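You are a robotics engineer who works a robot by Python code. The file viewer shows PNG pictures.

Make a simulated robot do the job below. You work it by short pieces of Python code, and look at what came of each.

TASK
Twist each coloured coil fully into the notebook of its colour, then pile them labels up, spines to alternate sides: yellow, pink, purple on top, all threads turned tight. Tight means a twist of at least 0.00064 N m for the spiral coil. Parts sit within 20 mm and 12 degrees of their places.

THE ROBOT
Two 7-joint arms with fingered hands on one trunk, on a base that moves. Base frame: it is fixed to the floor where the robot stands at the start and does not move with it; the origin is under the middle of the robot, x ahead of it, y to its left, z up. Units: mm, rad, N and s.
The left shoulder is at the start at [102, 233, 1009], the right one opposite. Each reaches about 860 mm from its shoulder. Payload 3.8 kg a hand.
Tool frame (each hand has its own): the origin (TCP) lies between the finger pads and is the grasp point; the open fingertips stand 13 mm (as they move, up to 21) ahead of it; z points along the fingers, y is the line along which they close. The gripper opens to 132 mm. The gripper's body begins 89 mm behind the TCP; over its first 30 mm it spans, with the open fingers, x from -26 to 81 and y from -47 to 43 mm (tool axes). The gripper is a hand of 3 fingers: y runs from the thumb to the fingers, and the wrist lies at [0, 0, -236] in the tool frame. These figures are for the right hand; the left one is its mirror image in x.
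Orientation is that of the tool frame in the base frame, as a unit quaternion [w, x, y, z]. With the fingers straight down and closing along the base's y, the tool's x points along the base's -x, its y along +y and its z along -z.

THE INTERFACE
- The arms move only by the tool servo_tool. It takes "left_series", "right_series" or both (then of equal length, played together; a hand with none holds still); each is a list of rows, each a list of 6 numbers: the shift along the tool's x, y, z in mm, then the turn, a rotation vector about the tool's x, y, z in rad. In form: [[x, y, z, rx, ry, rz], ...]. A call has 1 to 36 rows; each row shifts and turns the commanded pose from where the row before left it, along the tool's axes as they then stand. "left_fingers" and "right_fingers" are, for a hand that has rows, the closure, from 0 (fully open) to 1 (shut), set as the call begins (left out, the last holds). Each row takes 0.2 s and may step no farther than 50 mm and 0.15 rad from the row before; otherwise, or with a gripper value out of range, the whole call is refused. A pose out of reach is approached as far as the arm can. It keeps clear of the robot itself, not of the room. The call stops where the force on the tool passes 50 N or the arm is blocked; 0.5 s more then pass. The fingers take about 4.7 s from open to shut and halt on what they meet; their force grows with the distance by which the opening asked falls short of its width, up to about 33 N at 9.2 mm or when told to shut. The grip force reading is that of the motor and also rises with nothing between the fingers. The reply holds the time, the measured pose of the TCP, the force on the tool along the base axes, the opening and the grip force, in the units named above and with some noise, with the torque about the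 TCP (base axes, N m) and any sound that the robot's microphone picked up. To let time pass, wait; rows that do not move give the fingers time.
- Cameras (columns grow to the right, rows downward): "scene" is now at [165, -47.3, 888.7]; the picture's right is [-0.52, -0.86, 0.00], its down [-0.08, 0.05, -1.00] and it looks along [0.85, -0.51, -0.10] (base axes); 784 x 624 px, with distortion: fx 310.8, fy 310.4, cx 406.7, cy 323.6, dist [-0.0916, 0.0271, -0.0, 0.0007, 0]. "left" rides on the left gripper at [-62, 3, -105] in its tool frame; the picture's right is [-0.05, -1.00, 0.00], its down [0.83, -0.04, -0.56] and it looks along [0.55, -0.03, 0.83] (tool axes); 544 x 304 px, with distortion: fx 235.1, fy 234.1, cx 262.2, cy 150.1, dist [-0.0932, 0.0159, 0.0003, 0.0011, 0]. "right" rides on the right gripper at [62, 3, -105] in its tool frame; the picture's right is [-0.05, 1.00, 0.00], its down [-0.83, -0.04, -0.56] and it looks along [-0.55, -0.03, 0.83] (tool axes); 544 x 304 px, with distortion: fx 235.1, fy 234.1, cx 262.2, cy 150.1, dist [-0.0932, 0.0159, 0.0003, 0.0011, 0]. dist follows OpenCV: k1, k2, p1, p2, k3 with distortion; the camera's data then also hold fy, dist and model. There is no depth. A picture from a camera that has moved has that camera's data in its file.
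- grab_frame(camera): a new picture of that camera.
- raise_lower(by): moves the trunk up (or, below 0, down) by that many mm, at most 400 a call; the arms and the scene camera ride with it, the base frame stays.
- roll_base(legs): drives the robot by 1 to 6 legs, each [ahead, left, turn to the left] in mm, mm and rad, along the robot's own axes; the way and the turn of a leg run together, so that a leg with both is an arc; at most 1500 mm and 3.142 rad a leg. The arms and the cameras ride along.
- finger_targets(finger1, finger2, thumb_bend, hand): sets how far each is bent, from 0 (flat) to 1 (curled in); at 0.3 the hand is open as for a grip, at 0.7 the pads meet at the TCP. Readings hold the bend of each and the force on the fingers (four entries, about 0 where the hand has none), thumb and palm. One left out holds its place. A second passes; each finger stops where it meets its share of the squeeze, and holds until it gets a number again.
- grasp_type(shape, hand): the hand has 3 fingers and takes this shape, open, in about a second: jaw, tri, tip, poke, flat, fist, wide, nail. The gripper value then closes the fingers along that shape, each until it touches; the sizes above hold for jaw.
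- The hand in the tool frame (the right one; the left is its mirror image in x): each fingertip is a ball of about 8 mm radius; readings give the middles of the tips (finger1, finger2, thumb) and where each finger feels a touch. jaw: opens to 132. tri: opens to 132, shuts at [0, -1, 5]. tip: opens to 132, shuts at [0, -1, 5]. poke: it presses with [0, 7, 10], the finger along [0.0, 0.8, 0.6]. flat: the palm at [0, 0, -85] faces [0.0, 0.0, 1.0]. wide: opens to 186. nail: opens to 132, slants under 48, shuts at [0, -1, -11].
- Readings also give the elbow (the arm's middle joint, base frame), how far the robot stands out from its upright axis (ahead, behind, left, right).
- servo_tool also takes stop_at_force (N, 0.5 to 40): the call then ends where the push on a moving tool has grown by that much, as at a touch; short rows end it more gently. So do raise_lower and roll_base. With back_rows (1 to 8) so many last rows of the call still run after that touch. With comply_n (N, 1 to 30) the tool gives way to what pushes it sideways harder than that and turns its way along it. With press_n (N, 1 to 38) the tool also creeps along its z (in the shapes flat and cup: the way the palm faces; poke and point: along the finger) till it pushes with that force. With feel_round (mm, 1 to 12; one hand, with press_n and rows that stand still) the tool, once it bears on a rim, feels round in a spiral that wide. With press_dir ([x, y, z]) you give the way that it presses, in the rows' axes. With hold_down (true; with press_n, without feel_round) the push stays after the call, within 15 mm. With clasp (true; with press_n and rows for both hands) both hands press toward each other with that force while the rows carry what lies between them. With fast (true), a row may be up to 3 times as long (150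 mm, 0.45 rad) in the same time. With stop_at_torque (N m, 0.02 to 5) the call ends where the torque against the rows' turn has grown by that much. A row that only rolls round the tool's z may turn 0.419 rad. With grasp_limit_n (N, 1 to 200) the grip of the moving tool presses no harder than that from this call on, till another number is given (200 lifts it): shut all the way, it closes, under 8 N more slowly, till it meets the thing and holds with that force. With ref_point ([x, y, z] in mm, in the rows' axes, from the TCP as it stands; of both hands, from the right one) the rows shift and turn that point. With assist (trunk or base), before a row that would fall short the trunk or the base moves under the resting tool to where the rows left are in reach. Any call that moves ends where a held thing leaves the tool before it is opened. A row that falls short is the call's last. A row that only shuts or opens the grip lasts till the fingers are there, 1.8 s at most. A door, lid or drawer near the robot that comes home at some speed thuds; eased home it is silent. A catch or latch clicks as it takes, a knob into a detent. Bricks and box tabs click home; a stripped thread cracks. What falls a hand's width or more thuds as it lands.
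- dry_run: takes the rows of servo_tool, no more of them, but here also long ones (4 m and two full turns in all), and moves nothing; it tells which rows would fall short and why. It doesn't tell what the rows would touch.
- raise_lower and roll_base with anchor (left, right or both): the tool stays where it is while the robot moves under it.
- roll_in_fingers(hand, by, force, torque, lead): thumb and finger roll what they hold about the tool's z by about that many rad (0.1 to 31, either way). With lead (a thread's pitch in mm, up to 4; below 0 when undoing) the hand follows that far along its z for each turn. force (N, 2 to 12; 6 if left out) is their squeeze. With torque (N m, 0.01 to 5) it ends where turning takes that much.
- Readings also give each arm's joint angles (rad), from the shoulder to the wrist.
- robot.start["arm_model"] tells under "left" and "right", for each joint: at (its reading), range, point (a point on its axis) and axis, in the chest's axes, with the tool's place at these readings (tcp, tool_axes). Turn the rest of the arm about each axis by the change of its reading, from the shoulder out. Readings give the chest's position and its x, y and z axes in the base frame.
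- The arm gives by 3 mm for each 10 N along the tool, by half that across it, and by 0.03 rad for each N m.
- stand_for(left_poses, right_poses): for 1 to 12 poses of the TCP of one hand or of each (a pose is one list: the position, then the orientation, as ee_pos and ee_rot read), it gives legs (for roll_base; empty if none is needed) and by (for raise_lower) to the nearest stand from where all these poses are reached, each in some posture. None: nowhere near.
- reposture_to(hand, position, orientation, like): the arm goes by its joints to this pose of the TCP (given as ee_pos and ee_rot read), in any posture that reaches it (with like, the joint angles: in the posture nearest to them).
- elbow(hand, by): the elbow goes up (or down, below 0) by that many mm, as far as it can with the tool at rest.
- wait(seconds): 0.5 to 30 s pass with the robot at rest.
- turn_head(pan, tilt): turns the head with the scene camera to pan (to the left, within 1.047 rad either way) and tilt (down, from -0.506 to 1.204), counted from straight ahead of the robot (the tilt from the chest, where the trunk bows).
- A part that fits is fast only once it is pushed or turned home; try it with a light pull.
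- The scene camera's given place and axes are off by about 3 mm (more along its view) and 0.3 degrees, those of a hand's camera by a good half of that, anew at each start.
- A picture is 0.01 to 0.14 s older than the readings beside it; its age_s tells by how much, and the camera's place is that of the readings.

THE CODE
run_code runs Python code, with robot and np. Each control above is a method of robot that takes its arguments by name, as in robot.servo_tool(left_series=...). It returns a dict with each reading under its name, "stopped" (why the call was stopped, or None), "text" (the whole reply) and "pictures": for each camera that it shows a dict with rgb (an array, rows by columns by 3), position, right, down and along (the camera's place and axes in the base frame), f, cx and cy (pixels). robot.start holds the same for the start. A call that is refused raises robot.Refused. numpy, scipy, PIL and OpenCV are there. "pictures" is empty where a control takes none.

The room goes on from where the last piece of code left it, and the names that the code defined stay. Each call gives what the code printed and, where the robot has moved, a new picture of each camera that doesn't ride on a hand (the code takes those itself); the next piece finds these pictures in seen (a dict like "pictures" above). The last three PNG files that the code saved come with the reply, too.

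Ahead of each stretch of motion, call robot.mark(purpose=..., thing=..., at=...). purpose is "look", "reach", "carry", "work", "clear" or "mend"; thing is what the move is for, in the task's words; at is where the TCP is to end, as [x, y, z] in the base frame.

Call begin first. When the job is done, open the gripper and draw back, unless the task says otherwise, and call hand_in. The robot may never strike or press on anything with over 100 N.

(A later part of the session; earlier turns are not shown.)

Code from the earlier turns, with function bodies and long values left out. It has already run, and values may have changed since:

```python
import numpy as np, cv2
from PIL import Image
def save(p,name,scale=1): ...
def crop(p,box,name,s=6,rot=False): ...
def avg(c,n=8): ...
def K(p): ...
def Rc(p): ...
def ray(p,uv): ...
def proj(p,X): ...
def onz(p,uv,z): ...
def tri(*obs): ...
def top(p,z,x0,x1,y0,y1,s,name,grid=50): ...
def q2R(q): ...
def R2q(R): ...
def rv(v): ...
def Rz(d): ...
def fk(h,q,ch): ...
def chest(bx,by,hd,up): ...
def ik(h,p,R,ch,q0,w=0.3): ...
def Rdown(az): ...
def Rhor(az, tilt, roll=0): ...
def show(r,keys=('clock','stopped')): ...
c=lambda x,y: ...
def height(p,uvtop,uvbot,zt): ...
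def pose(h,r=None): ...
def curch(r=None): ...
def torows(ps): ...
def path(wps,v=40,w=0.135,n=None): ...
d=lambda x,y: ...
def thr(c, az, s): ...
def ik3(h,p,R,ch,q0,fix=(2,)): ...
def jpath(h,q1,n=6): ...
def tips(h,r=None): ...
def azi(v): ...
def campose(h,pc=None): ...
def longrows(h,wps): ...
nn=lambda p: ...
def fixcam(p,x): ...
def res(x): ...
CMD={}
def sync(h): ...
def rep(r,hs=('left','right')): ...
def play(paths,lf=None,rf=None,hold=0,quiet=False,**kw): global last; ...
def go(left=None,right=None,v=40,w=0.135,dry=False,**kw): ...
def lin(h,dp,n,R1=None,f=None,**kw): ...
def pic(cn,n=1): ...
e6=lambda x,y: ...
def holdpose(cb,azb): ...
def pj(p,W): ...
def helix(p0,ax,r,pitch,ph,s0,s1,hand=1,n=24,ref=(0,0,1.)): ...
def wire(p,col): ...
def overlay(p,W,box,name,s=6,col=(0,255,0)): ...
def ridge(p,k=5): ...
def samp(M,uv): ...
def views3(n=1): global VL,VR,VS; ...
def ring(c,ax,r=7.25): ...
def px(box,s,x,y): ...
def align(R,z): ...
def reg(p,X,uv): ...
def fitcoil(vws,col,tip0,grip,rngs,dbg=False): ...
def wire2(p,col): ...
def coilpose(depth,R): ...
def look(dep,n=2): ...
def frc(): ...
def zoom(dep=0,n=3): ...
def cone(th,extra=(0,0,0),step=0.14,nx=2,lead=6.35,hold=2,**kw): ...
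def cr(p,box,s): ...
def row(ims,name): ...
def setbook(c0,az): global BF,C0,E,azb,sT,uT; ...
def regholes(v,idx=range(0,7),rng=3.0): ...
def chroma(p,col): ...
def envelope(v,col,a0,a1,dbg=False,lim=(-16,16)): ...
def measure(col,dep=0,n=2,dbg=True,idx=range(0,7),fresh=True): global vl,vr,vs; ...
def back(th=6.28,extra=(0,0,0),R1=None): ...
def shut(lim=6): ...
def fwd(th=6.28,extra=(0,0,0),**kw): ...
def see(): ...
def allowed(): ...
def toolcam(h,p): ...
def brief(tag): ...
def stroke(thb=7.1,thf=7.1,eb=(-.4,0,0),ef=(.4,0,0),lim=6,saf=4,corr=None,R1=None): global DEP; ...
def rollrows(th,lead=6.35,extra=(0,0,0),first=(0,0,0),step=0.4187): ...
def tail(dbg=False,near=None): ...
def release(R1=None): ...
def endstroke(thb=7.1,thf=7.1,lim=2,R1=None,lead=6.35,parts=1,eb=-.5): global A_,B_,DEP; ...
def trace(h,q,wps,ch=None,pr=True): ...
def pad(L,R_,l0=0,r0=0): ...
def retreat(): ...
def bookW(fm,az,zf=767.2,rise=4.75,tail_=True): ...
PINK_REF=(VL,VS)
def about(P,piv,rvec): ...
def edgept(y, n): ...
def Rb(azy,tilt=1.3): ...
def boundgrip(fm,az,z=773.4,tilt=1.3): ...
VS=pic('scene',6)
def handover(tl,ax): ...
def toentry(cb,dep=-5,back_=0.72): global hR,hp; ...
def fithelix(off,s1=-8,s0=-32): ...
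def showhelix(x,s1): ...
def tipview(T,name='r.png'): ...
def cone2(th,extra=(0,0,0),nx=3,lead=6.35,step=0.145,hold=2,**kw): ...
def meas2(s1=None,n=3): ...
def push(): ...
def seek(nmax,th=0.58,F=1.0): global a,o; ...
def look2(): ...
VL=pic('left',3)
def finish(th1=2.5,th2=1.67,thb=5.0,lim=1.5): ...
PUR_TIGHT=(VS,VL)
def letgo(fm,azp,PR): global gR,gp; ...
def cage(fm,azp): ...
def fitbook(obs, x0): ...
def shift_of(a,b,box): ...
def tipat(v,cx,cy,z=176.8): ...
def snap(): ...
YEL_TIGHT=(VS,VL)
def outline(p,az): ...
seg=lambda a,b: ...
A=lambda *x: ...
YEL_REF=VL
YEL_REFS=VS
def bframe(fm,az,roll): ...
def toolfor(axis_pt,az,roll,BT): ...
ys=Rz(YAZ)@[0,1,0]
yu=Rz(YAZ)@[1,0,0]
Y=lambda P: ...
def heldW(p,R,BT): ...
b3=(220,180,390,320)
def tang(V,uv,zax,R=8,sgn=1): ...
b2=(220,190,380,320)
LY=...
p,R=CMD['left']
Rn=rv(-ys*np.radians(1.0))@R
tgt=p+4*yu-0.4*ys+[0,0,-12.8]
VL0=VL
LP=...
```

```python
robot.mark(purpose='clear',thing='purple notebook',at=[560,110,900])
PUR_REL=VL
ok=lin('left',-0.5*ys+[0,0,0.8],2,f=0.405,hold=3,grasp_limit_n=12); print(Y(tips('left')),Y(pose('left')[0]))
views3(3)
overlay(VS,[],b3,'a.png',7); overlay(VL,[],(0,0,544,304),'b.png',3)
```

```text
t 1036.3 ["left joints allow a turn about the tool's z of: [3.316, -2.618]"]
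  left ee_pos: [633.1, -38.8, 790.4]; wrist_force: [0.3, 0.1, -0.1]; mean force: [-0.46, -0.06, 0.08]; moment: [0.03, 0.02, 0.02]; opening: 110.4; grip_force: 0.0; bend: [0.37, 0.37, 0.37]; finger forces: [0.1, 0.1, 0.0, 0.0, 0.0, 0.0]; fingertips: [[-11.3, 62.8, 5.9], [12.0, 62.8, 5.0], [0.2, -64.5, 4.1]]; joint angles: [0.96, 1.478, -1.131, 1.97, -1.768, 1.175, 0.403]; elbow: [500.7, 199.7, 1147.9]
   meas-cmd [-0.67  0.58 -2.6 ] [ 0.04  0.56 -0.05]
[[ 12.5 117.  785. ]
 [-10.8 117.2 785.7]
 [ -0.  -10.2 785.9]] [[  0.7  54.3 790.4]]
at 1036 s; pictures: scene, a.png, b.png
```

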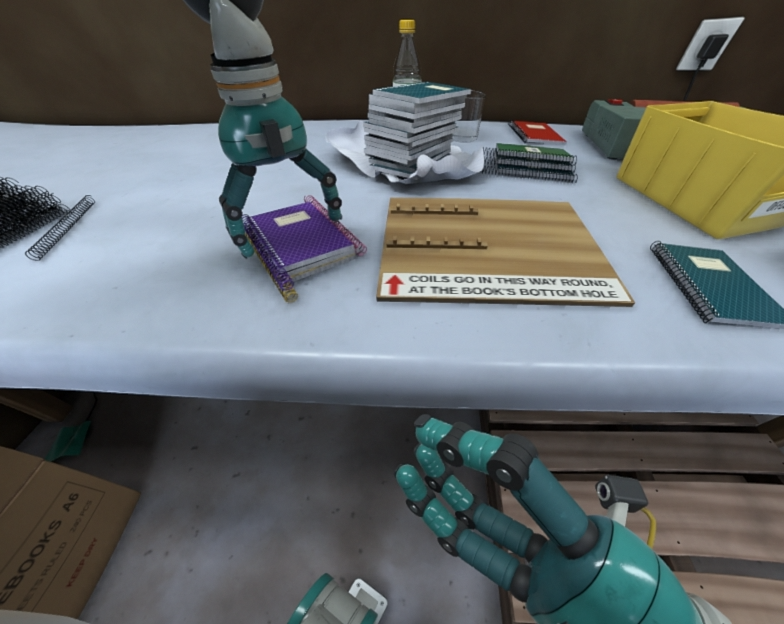

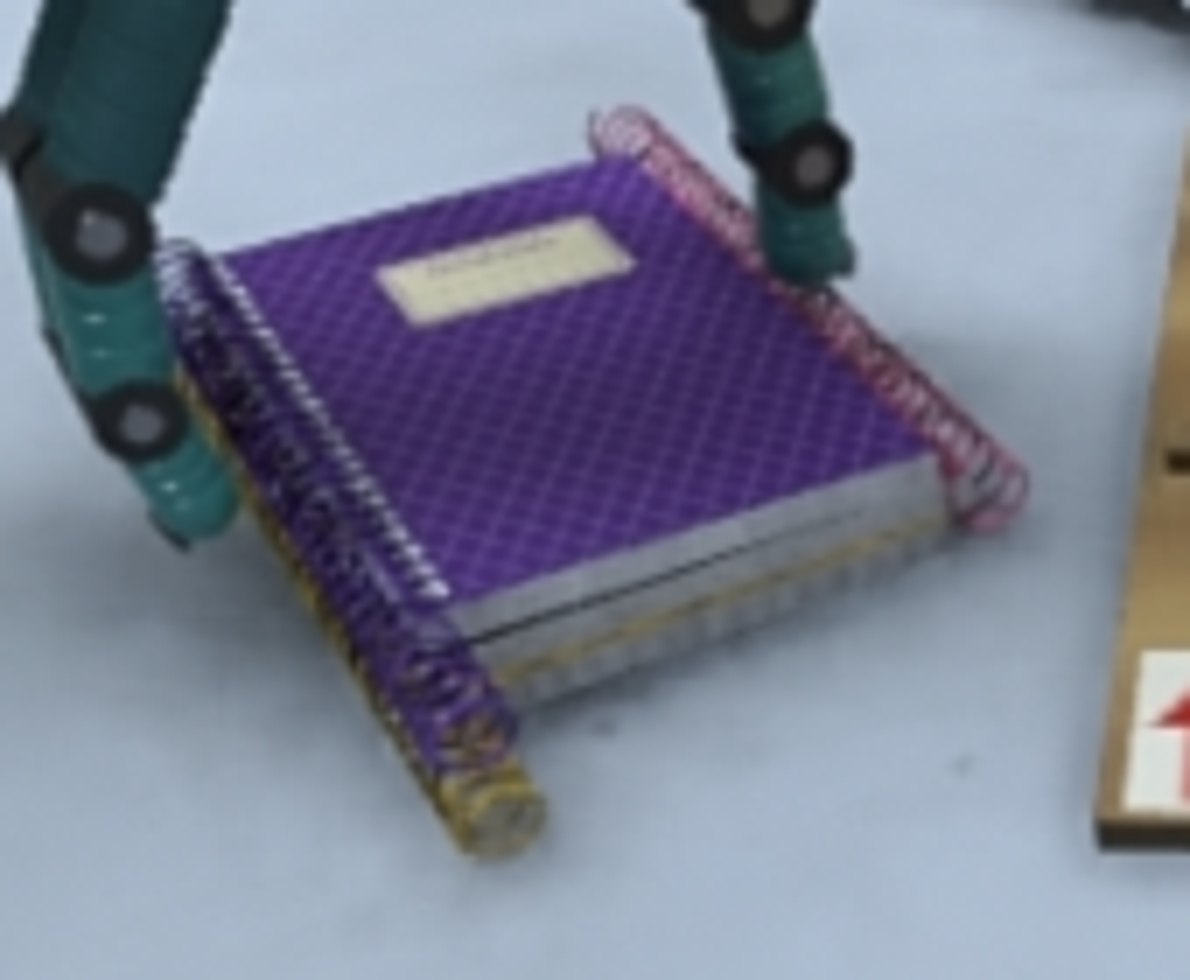

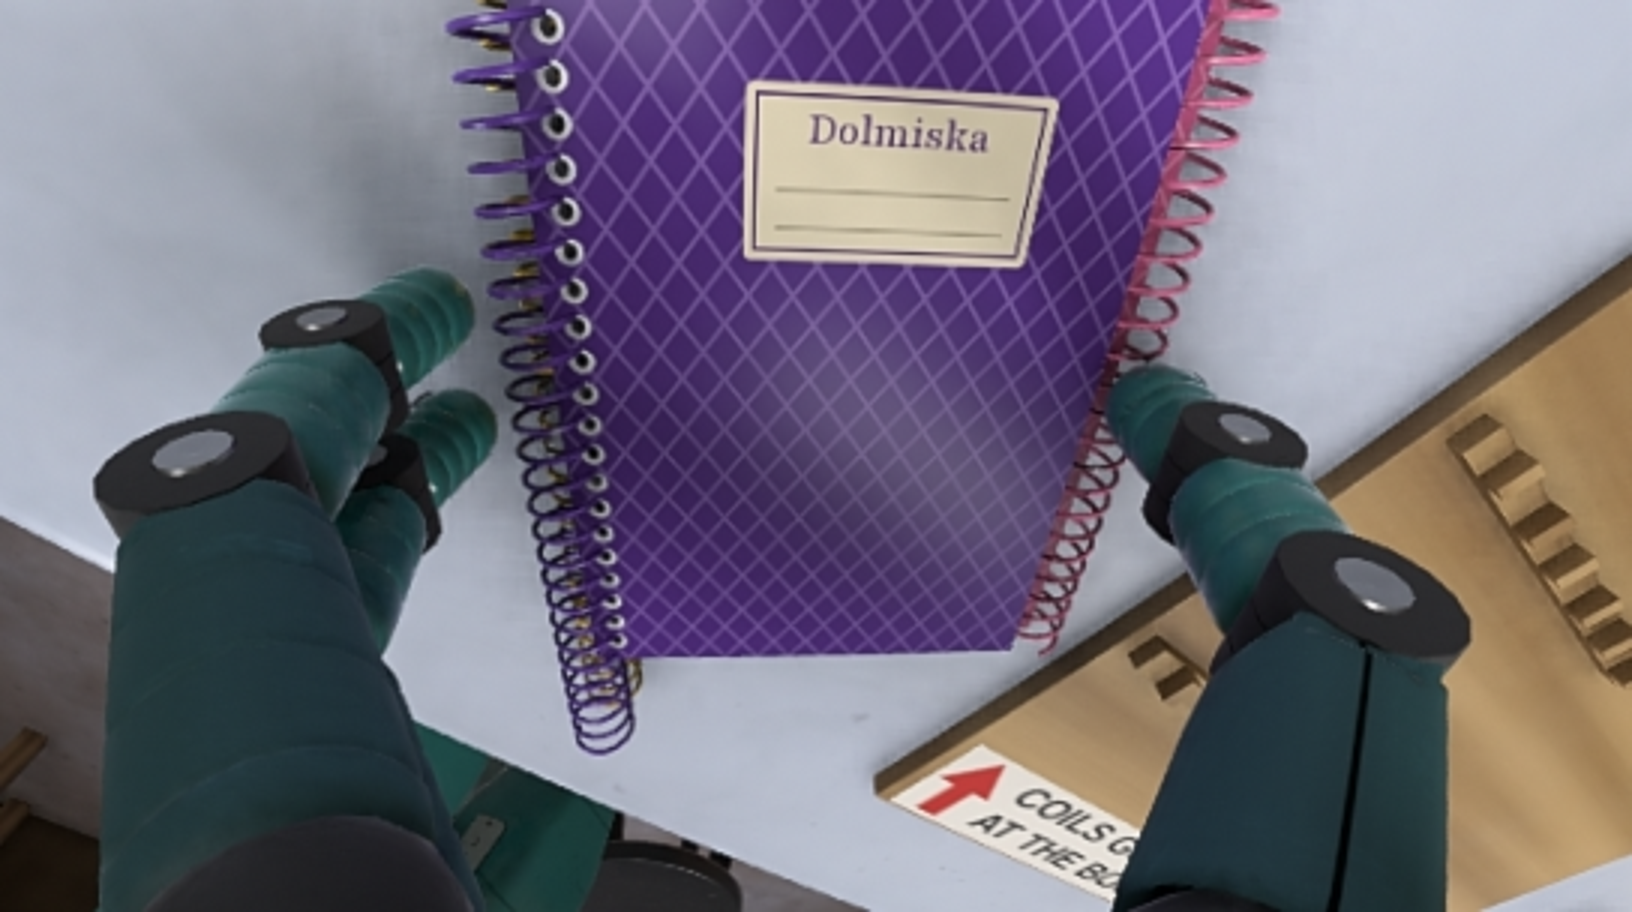

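```python
PILE3_L,PILE3_S=VL,VS
p,R=CMD['left']
ok=go(left=[(p+[0,0,24],R),(A(640,45,835),Rb(128,0))],v=22)
views3(6); OUT_L,OUT_S=VL,VS
overlay(VS,[],b3,'a.png',7); overlay(VL,[],(0,0,544,304),'b.png',3)
```

```text
t 1038.1 ["left joints allow a turn about the tool's z of: [2.967, -2.967]"]
  left ee_pos: [638.9, 46.4, 834.3]; wrist_force: [-0.2, 1.2, 0.2]; moment: [0.02, 0.05, 0.0]; opening: 110.4; grip_force: 0.0; bend: [0.37, 0.37, 0.37]; finger forces: [0.0, 0.0, 0.1, 0.0, 0.0, 0.1]; fingertips: [[-11.3, 62.8, 5.9], [12.0, 62.8, 5.0], [0.2, -64.5, 4.1]]; joint angles: [0.881, 1.74, -1.089, 1.962, -1.557, 1.075, -0.003]; elbow: [453.2, 234.0, 1211.0]
   meas-cmd [-1.1  1.4 -0.7] [-0.26  0.4   0.07]
at 1038 s; pictures: scene, a.png, b.png
```

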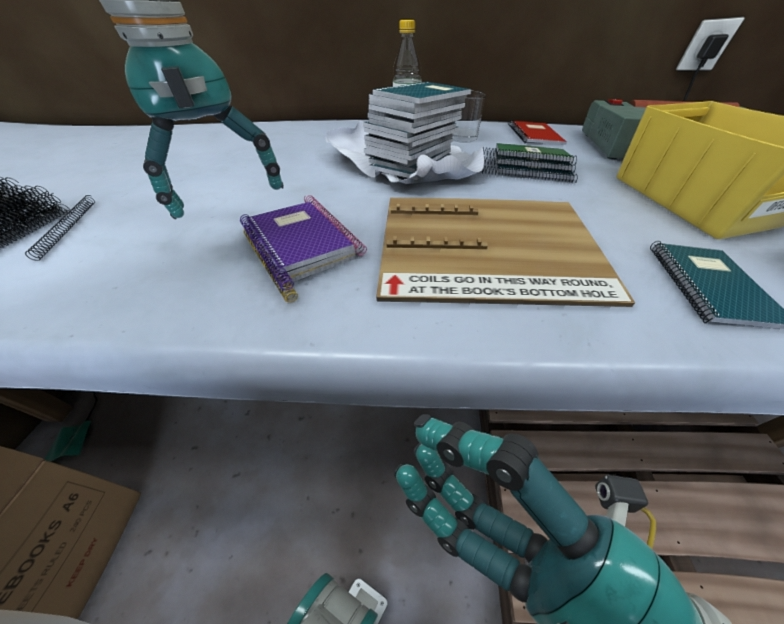

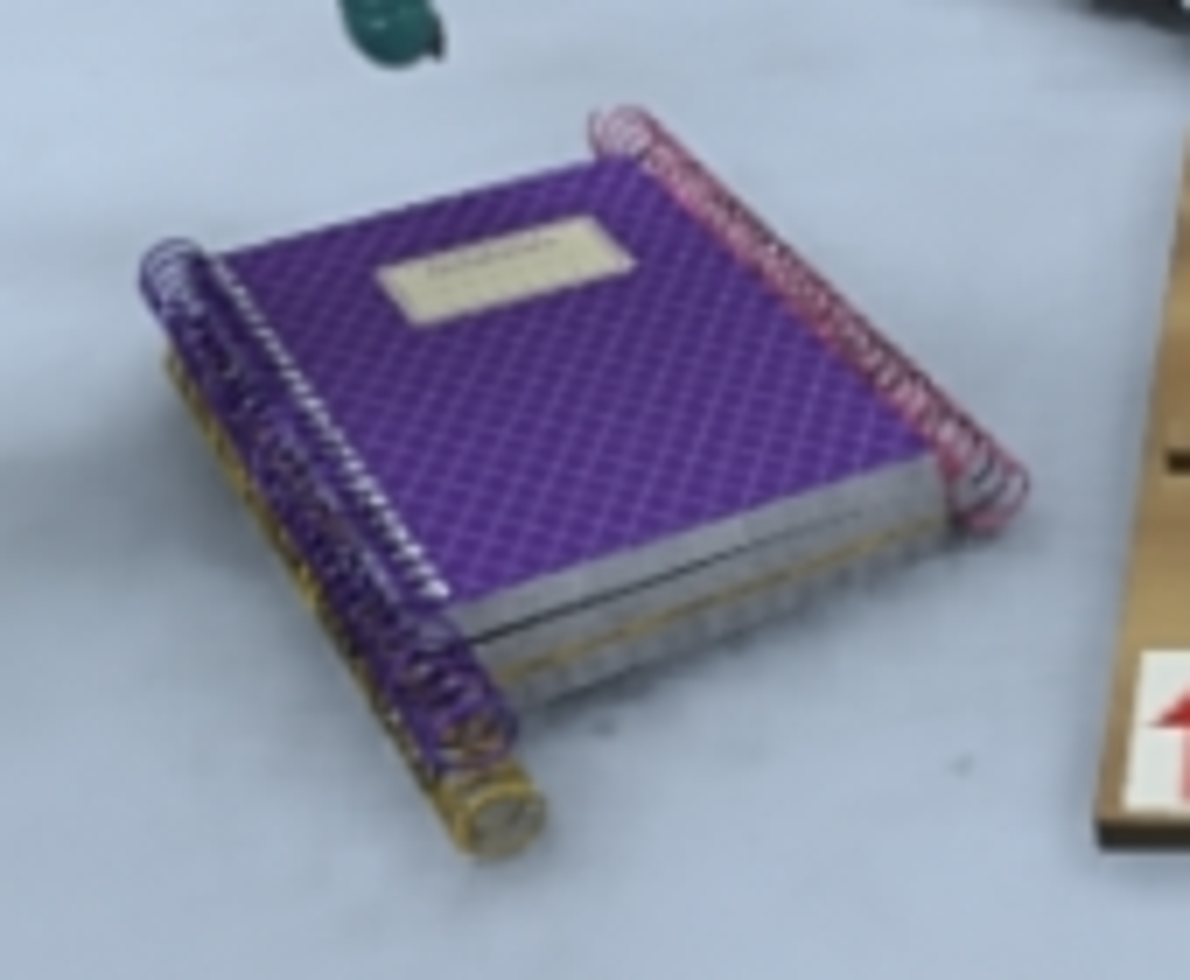

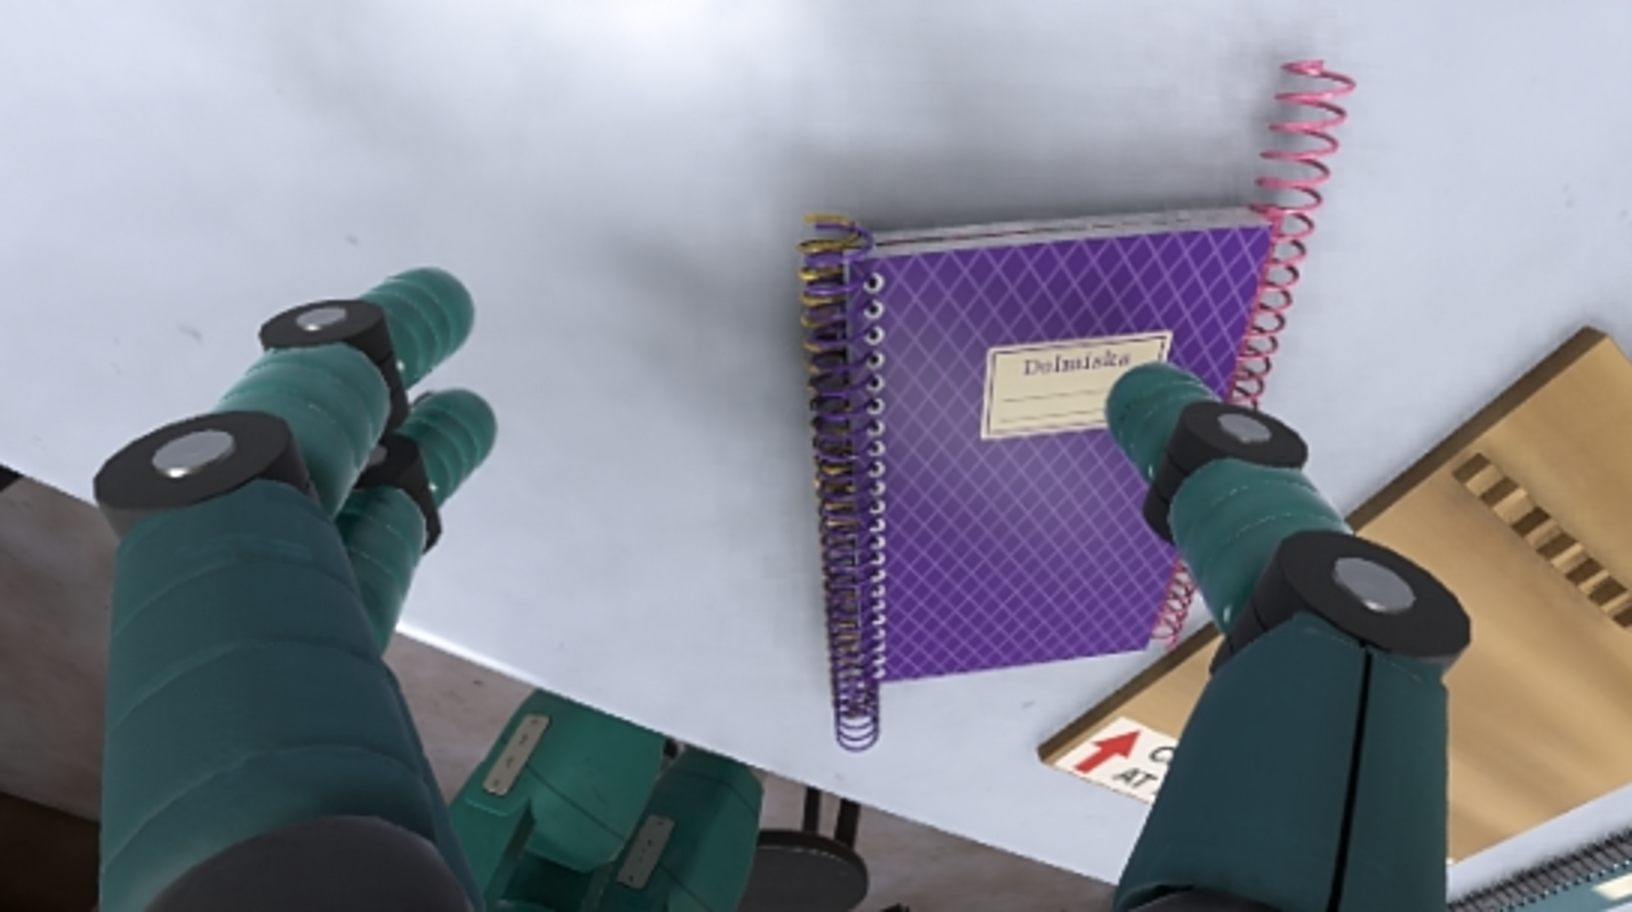

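```python
print(type(YEL_TIGHT),type(PUR_TIGHT),type(PINK_REF),[ (x['rgb'].shape if isinstance(x,dict) and 'rgb' in x else type(x)) for T in (YEL_TIGHT,PUR_TIGHT,PINK_REF) for x in T])
def pick(T,w): return [x for x in T if isinstance(x,dict) and 'rgb' in x and x['rgb'].shape[1]==w]
def strip(ims,name):
    im=Image.new('RGB',(sum(i.width for i in ims),max(i.height for i in ims))); x=0
    for i in ims: im.paste(i,(x,0)); x+=i.width
    im.save(name)
strip([overlay(OUT_L,[],(255,60,305,110),None,14),overlay(OUT_L,[],(410,10,460,60),None,14)],'a.png')
strip([overlay(pick(YEL_TIGHT,784)[0],[],(210,285,260,335),None,14),overlay(pick(YEL_TIGHT,544)[0],[],(125,175,175,225),None,14)],'b.png')
strip([overlay(pick(PUR_TIGHT,784)[0],[],(200,275,270,345),None,10),overlay(pick(PUR_TIGHT,544)[0],[],(115,165,185,235),None,10)],'c.png')
```

```text
<class 'tuple'> <class 'tuple'> <class 'tuple'> [(624, 784, 3), (304, 544, 3), (624, 784, 3), (304, 544, 3), (304, 544, 3), (624, 784, 3)]
at 1038 s; pictures: a.png, b.png, c.png
```

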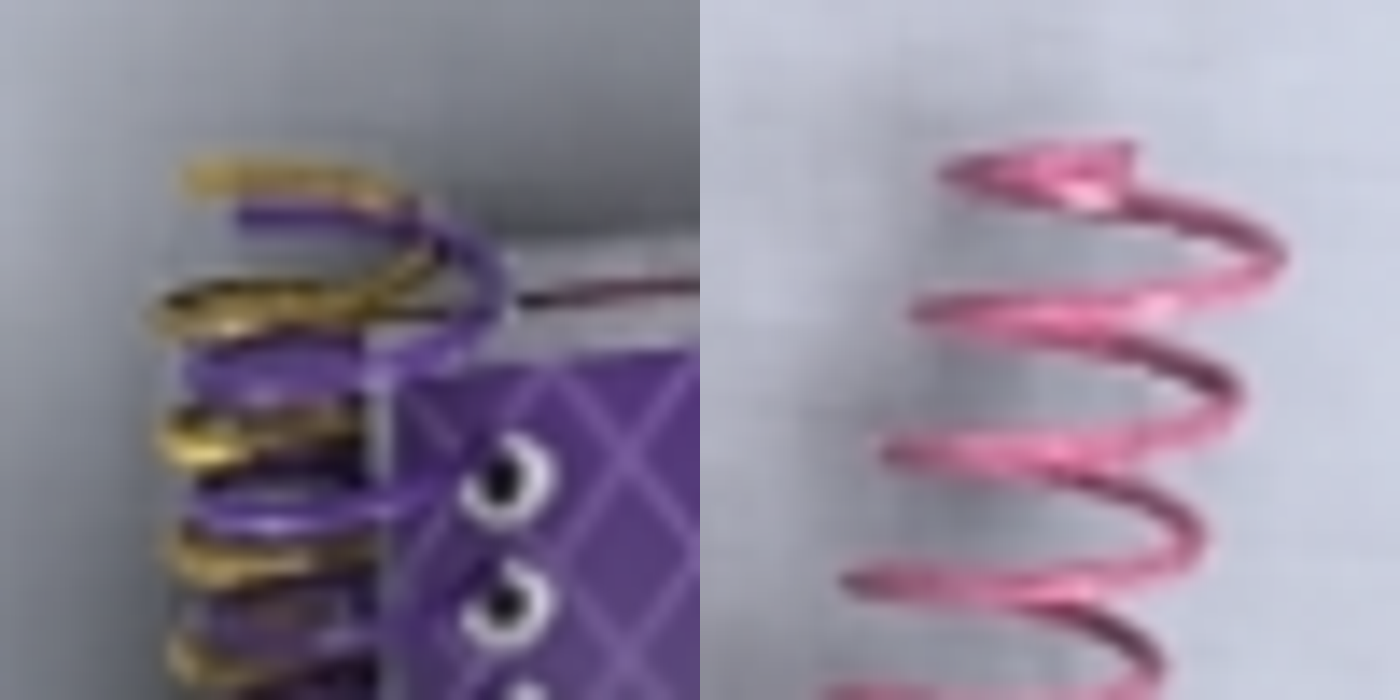

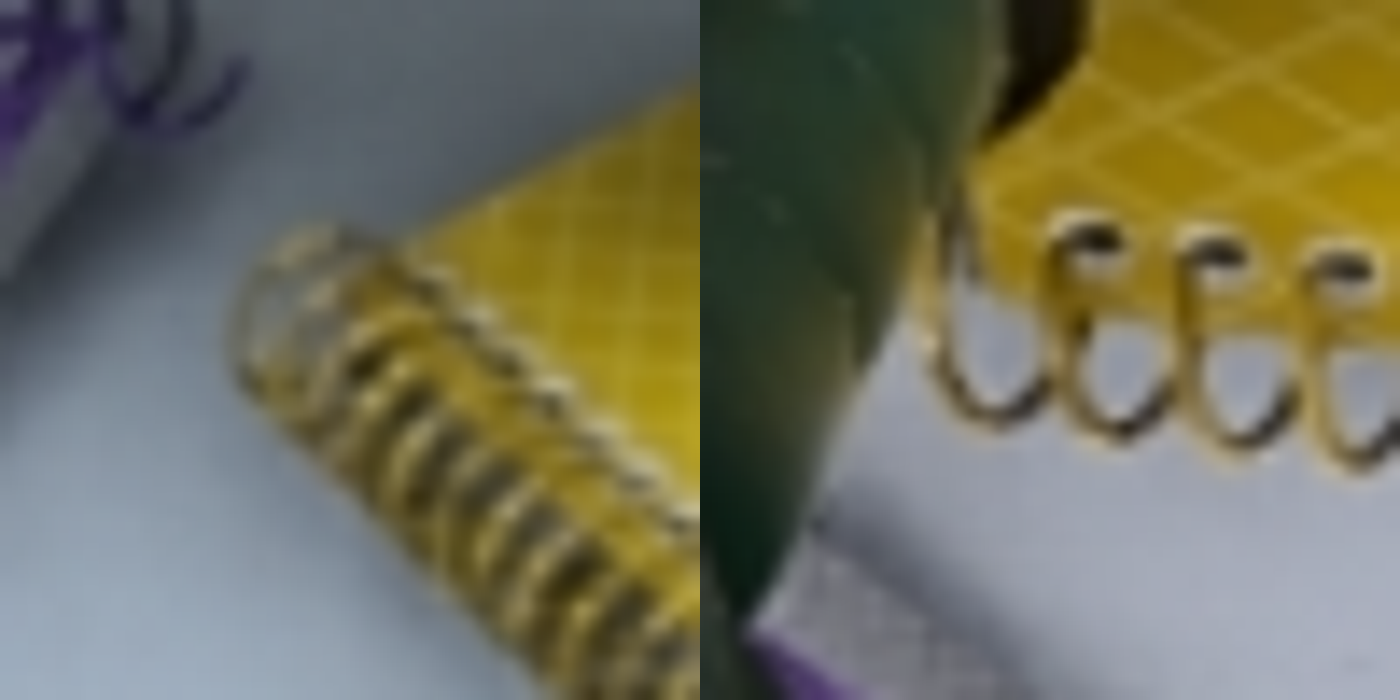

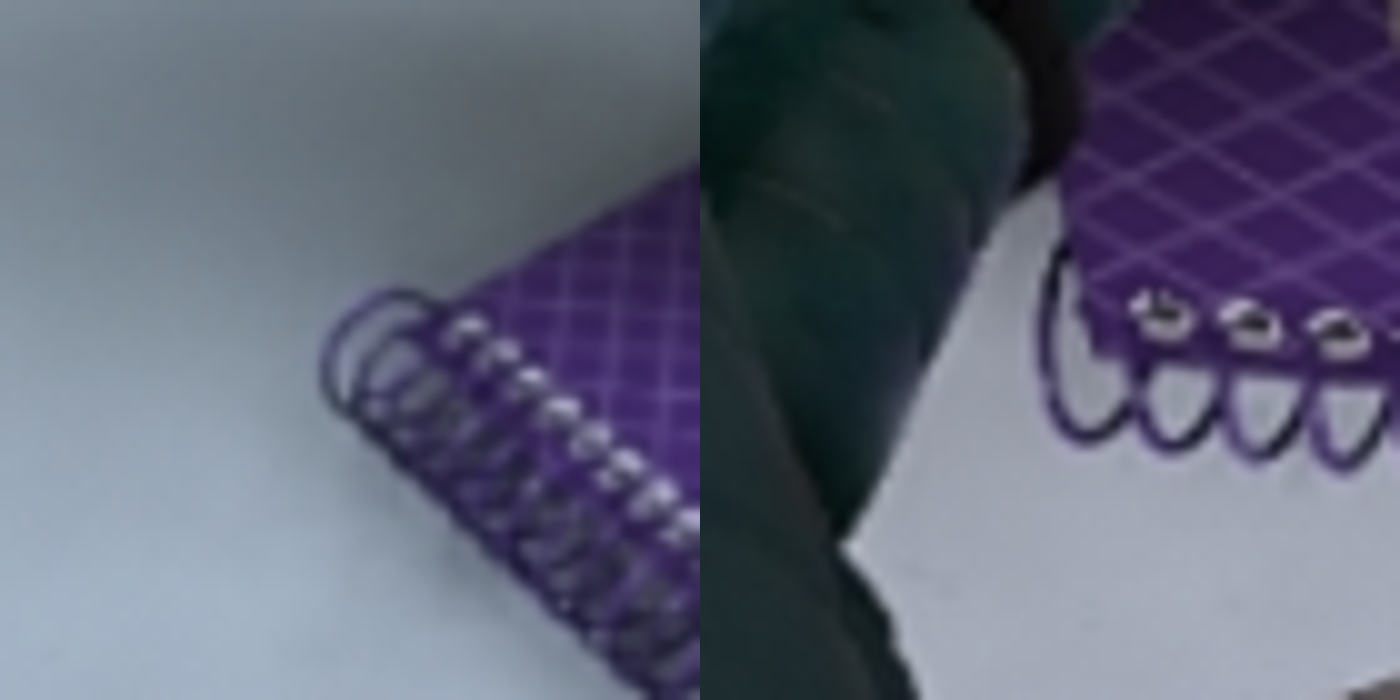

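```python
sync('left'); sync('right')
WL=[(A(540,170,890),Rb(110,0))]; pr,Rr=CMD['right']
if go(left=WL,right=[(pr,Rr)],v=22,dry=True):
    robot.mark(purpose='clear',thing='pile of notebooks',at=[540,170,890])
    ok=go(left=WL,right=[(pr,Rr)],v=22,lf=0.2,rf=0.3,hold=2,grasp_limit_n=200)
views3(4)
print('pile shift px',shift_of(OUT_S,VS,(235,195,375,305)),'board',shift_of(OUT_S,VS,(380,200,620,305)))
overlay(VS,[],b3,'a.png',7); overlay(robot.start['pictures']['scene'],[],(0,0,784,624),'b.png',1)
print('purple corners',Y([onz(VS,px(b3,7,*q),780.1) for q in [(938,452),(630,153)]]))
```

```text
9 every row is in reach
left fingertips at the last pose, as now bent (base frame): [[529.0, 233.0, 884.0], [507.0, 225.0, 885.0], [561.0, 109.0, 886.0]]
right fingertips at the last pose, as now bent (base frame): [[382.0, -258.0, 771.0], [361.0, -247.0, 776.0], [380.0, -258.0, 820.0]]
t 1040.4 ["left joints allow a turn about the tool's z of: [2.269, -4.363]", "right joints allow a turn about the tool's z of: [0.175, -6.283]"]
  left ee_pos: [538.5, 169.7, 890.1]; wrist_force: [-0.2, 0.4, 0.0]; mean force: [0.15, 0.27, 0.22]; moment: [0.03, 0.03, -0.02]; opening: 146.0; grip_force: 0.0; bend: [0.23, 0.23, 0.21]; finger forces: [0.1, 0.0, 0.1, 0.1, 0.0, 0.1]; fingertips: [[-12.5, 82.4, 0.2], [11.2, 82.2, 0.9], [-0.2, -84.5, -0.6]]; joint angles: [0.819, 2.302, -1.347, 2.201, -1.281, 0.737, -0.742]; elbow: [338.9, 238.1, 1341.9]
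   meas-cmd [-1.5 -0.3  0.1] [ 0.21 -0.54 -0.19]
  right ee_pos: [373.0, -258.7, 796.0]; wrist_force: [0.3, -0.1, -0.2]; mean force: [0.45, 0.03, 0.09]; moment: [-0.02, 0.03, -0.01]; opening: 90.1; grip_force: 0.0; bend: [0.42, 0.42, 0.43]; finger forces: [0.0, 0.1, 0.0, 0.0, 0.0, 0.0]; fingertips: [[12.5, 53.7, 4.8], [-13.2, 54.5, 6.0], [-0.1, -55.0, 3.3]]; joint angles: [1.021, 0.74, -1.929, 1.895, 1.19, 0.688, 2.833]; elbow: [210.0, -695.4, 985.5]
   meas-cmd [-0.66  0.59 -0.24] [-0.02  0.05  0.03]
pile shift px [-0.01 -0.68] board [ 0.39 -1.02]
purple corners [[-73.5  -0.6 780.1]
 [ 69.9  -0.8 780.1]]
at 1040 s; pictures: scene, a.png, b.png
```

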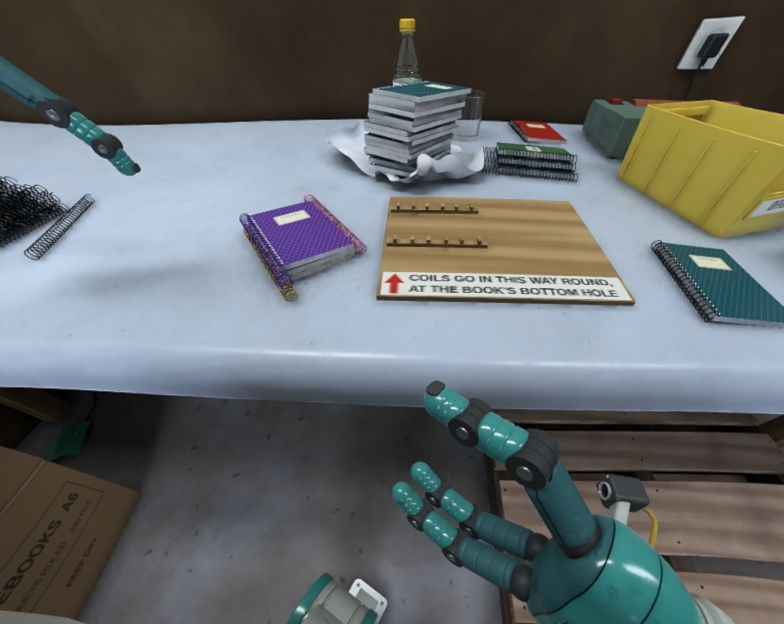

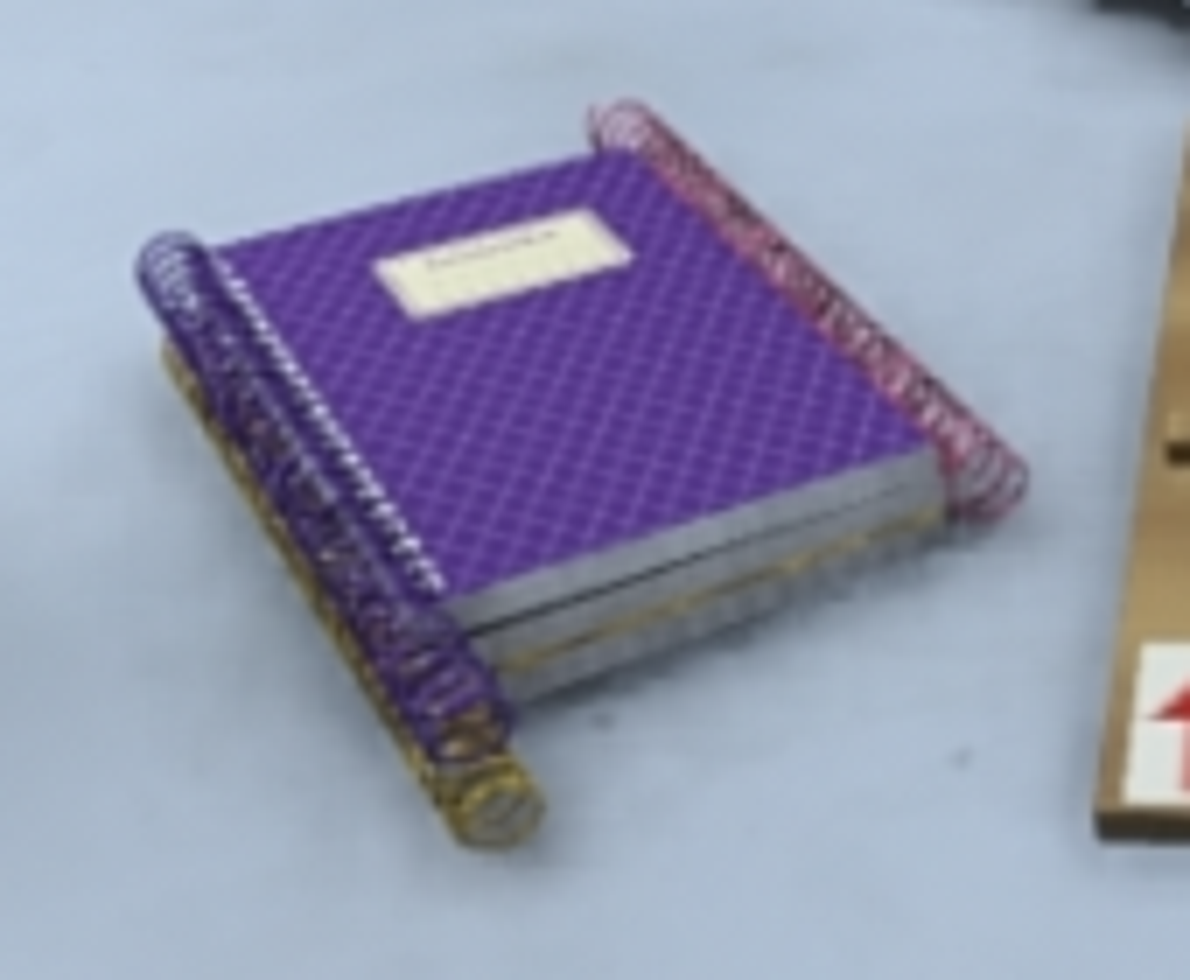

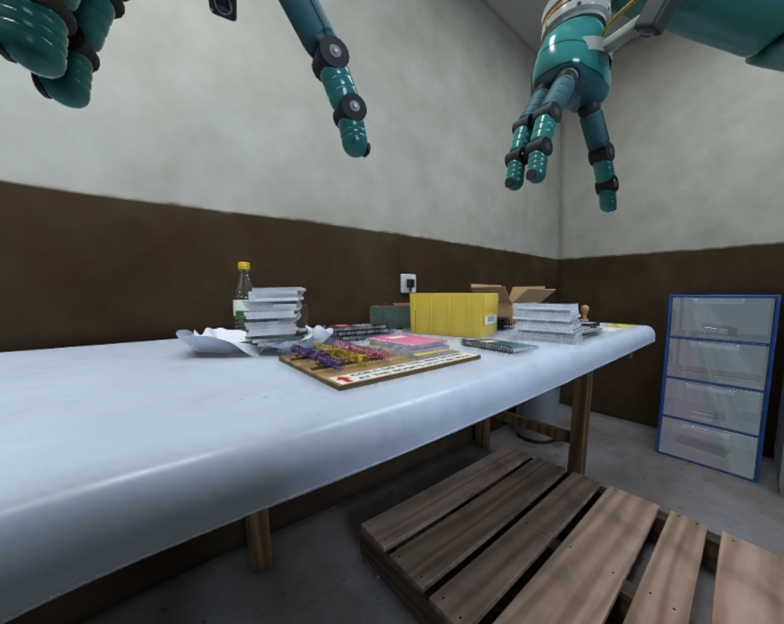

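Request:
hand_in()

```text
Handed in.
```

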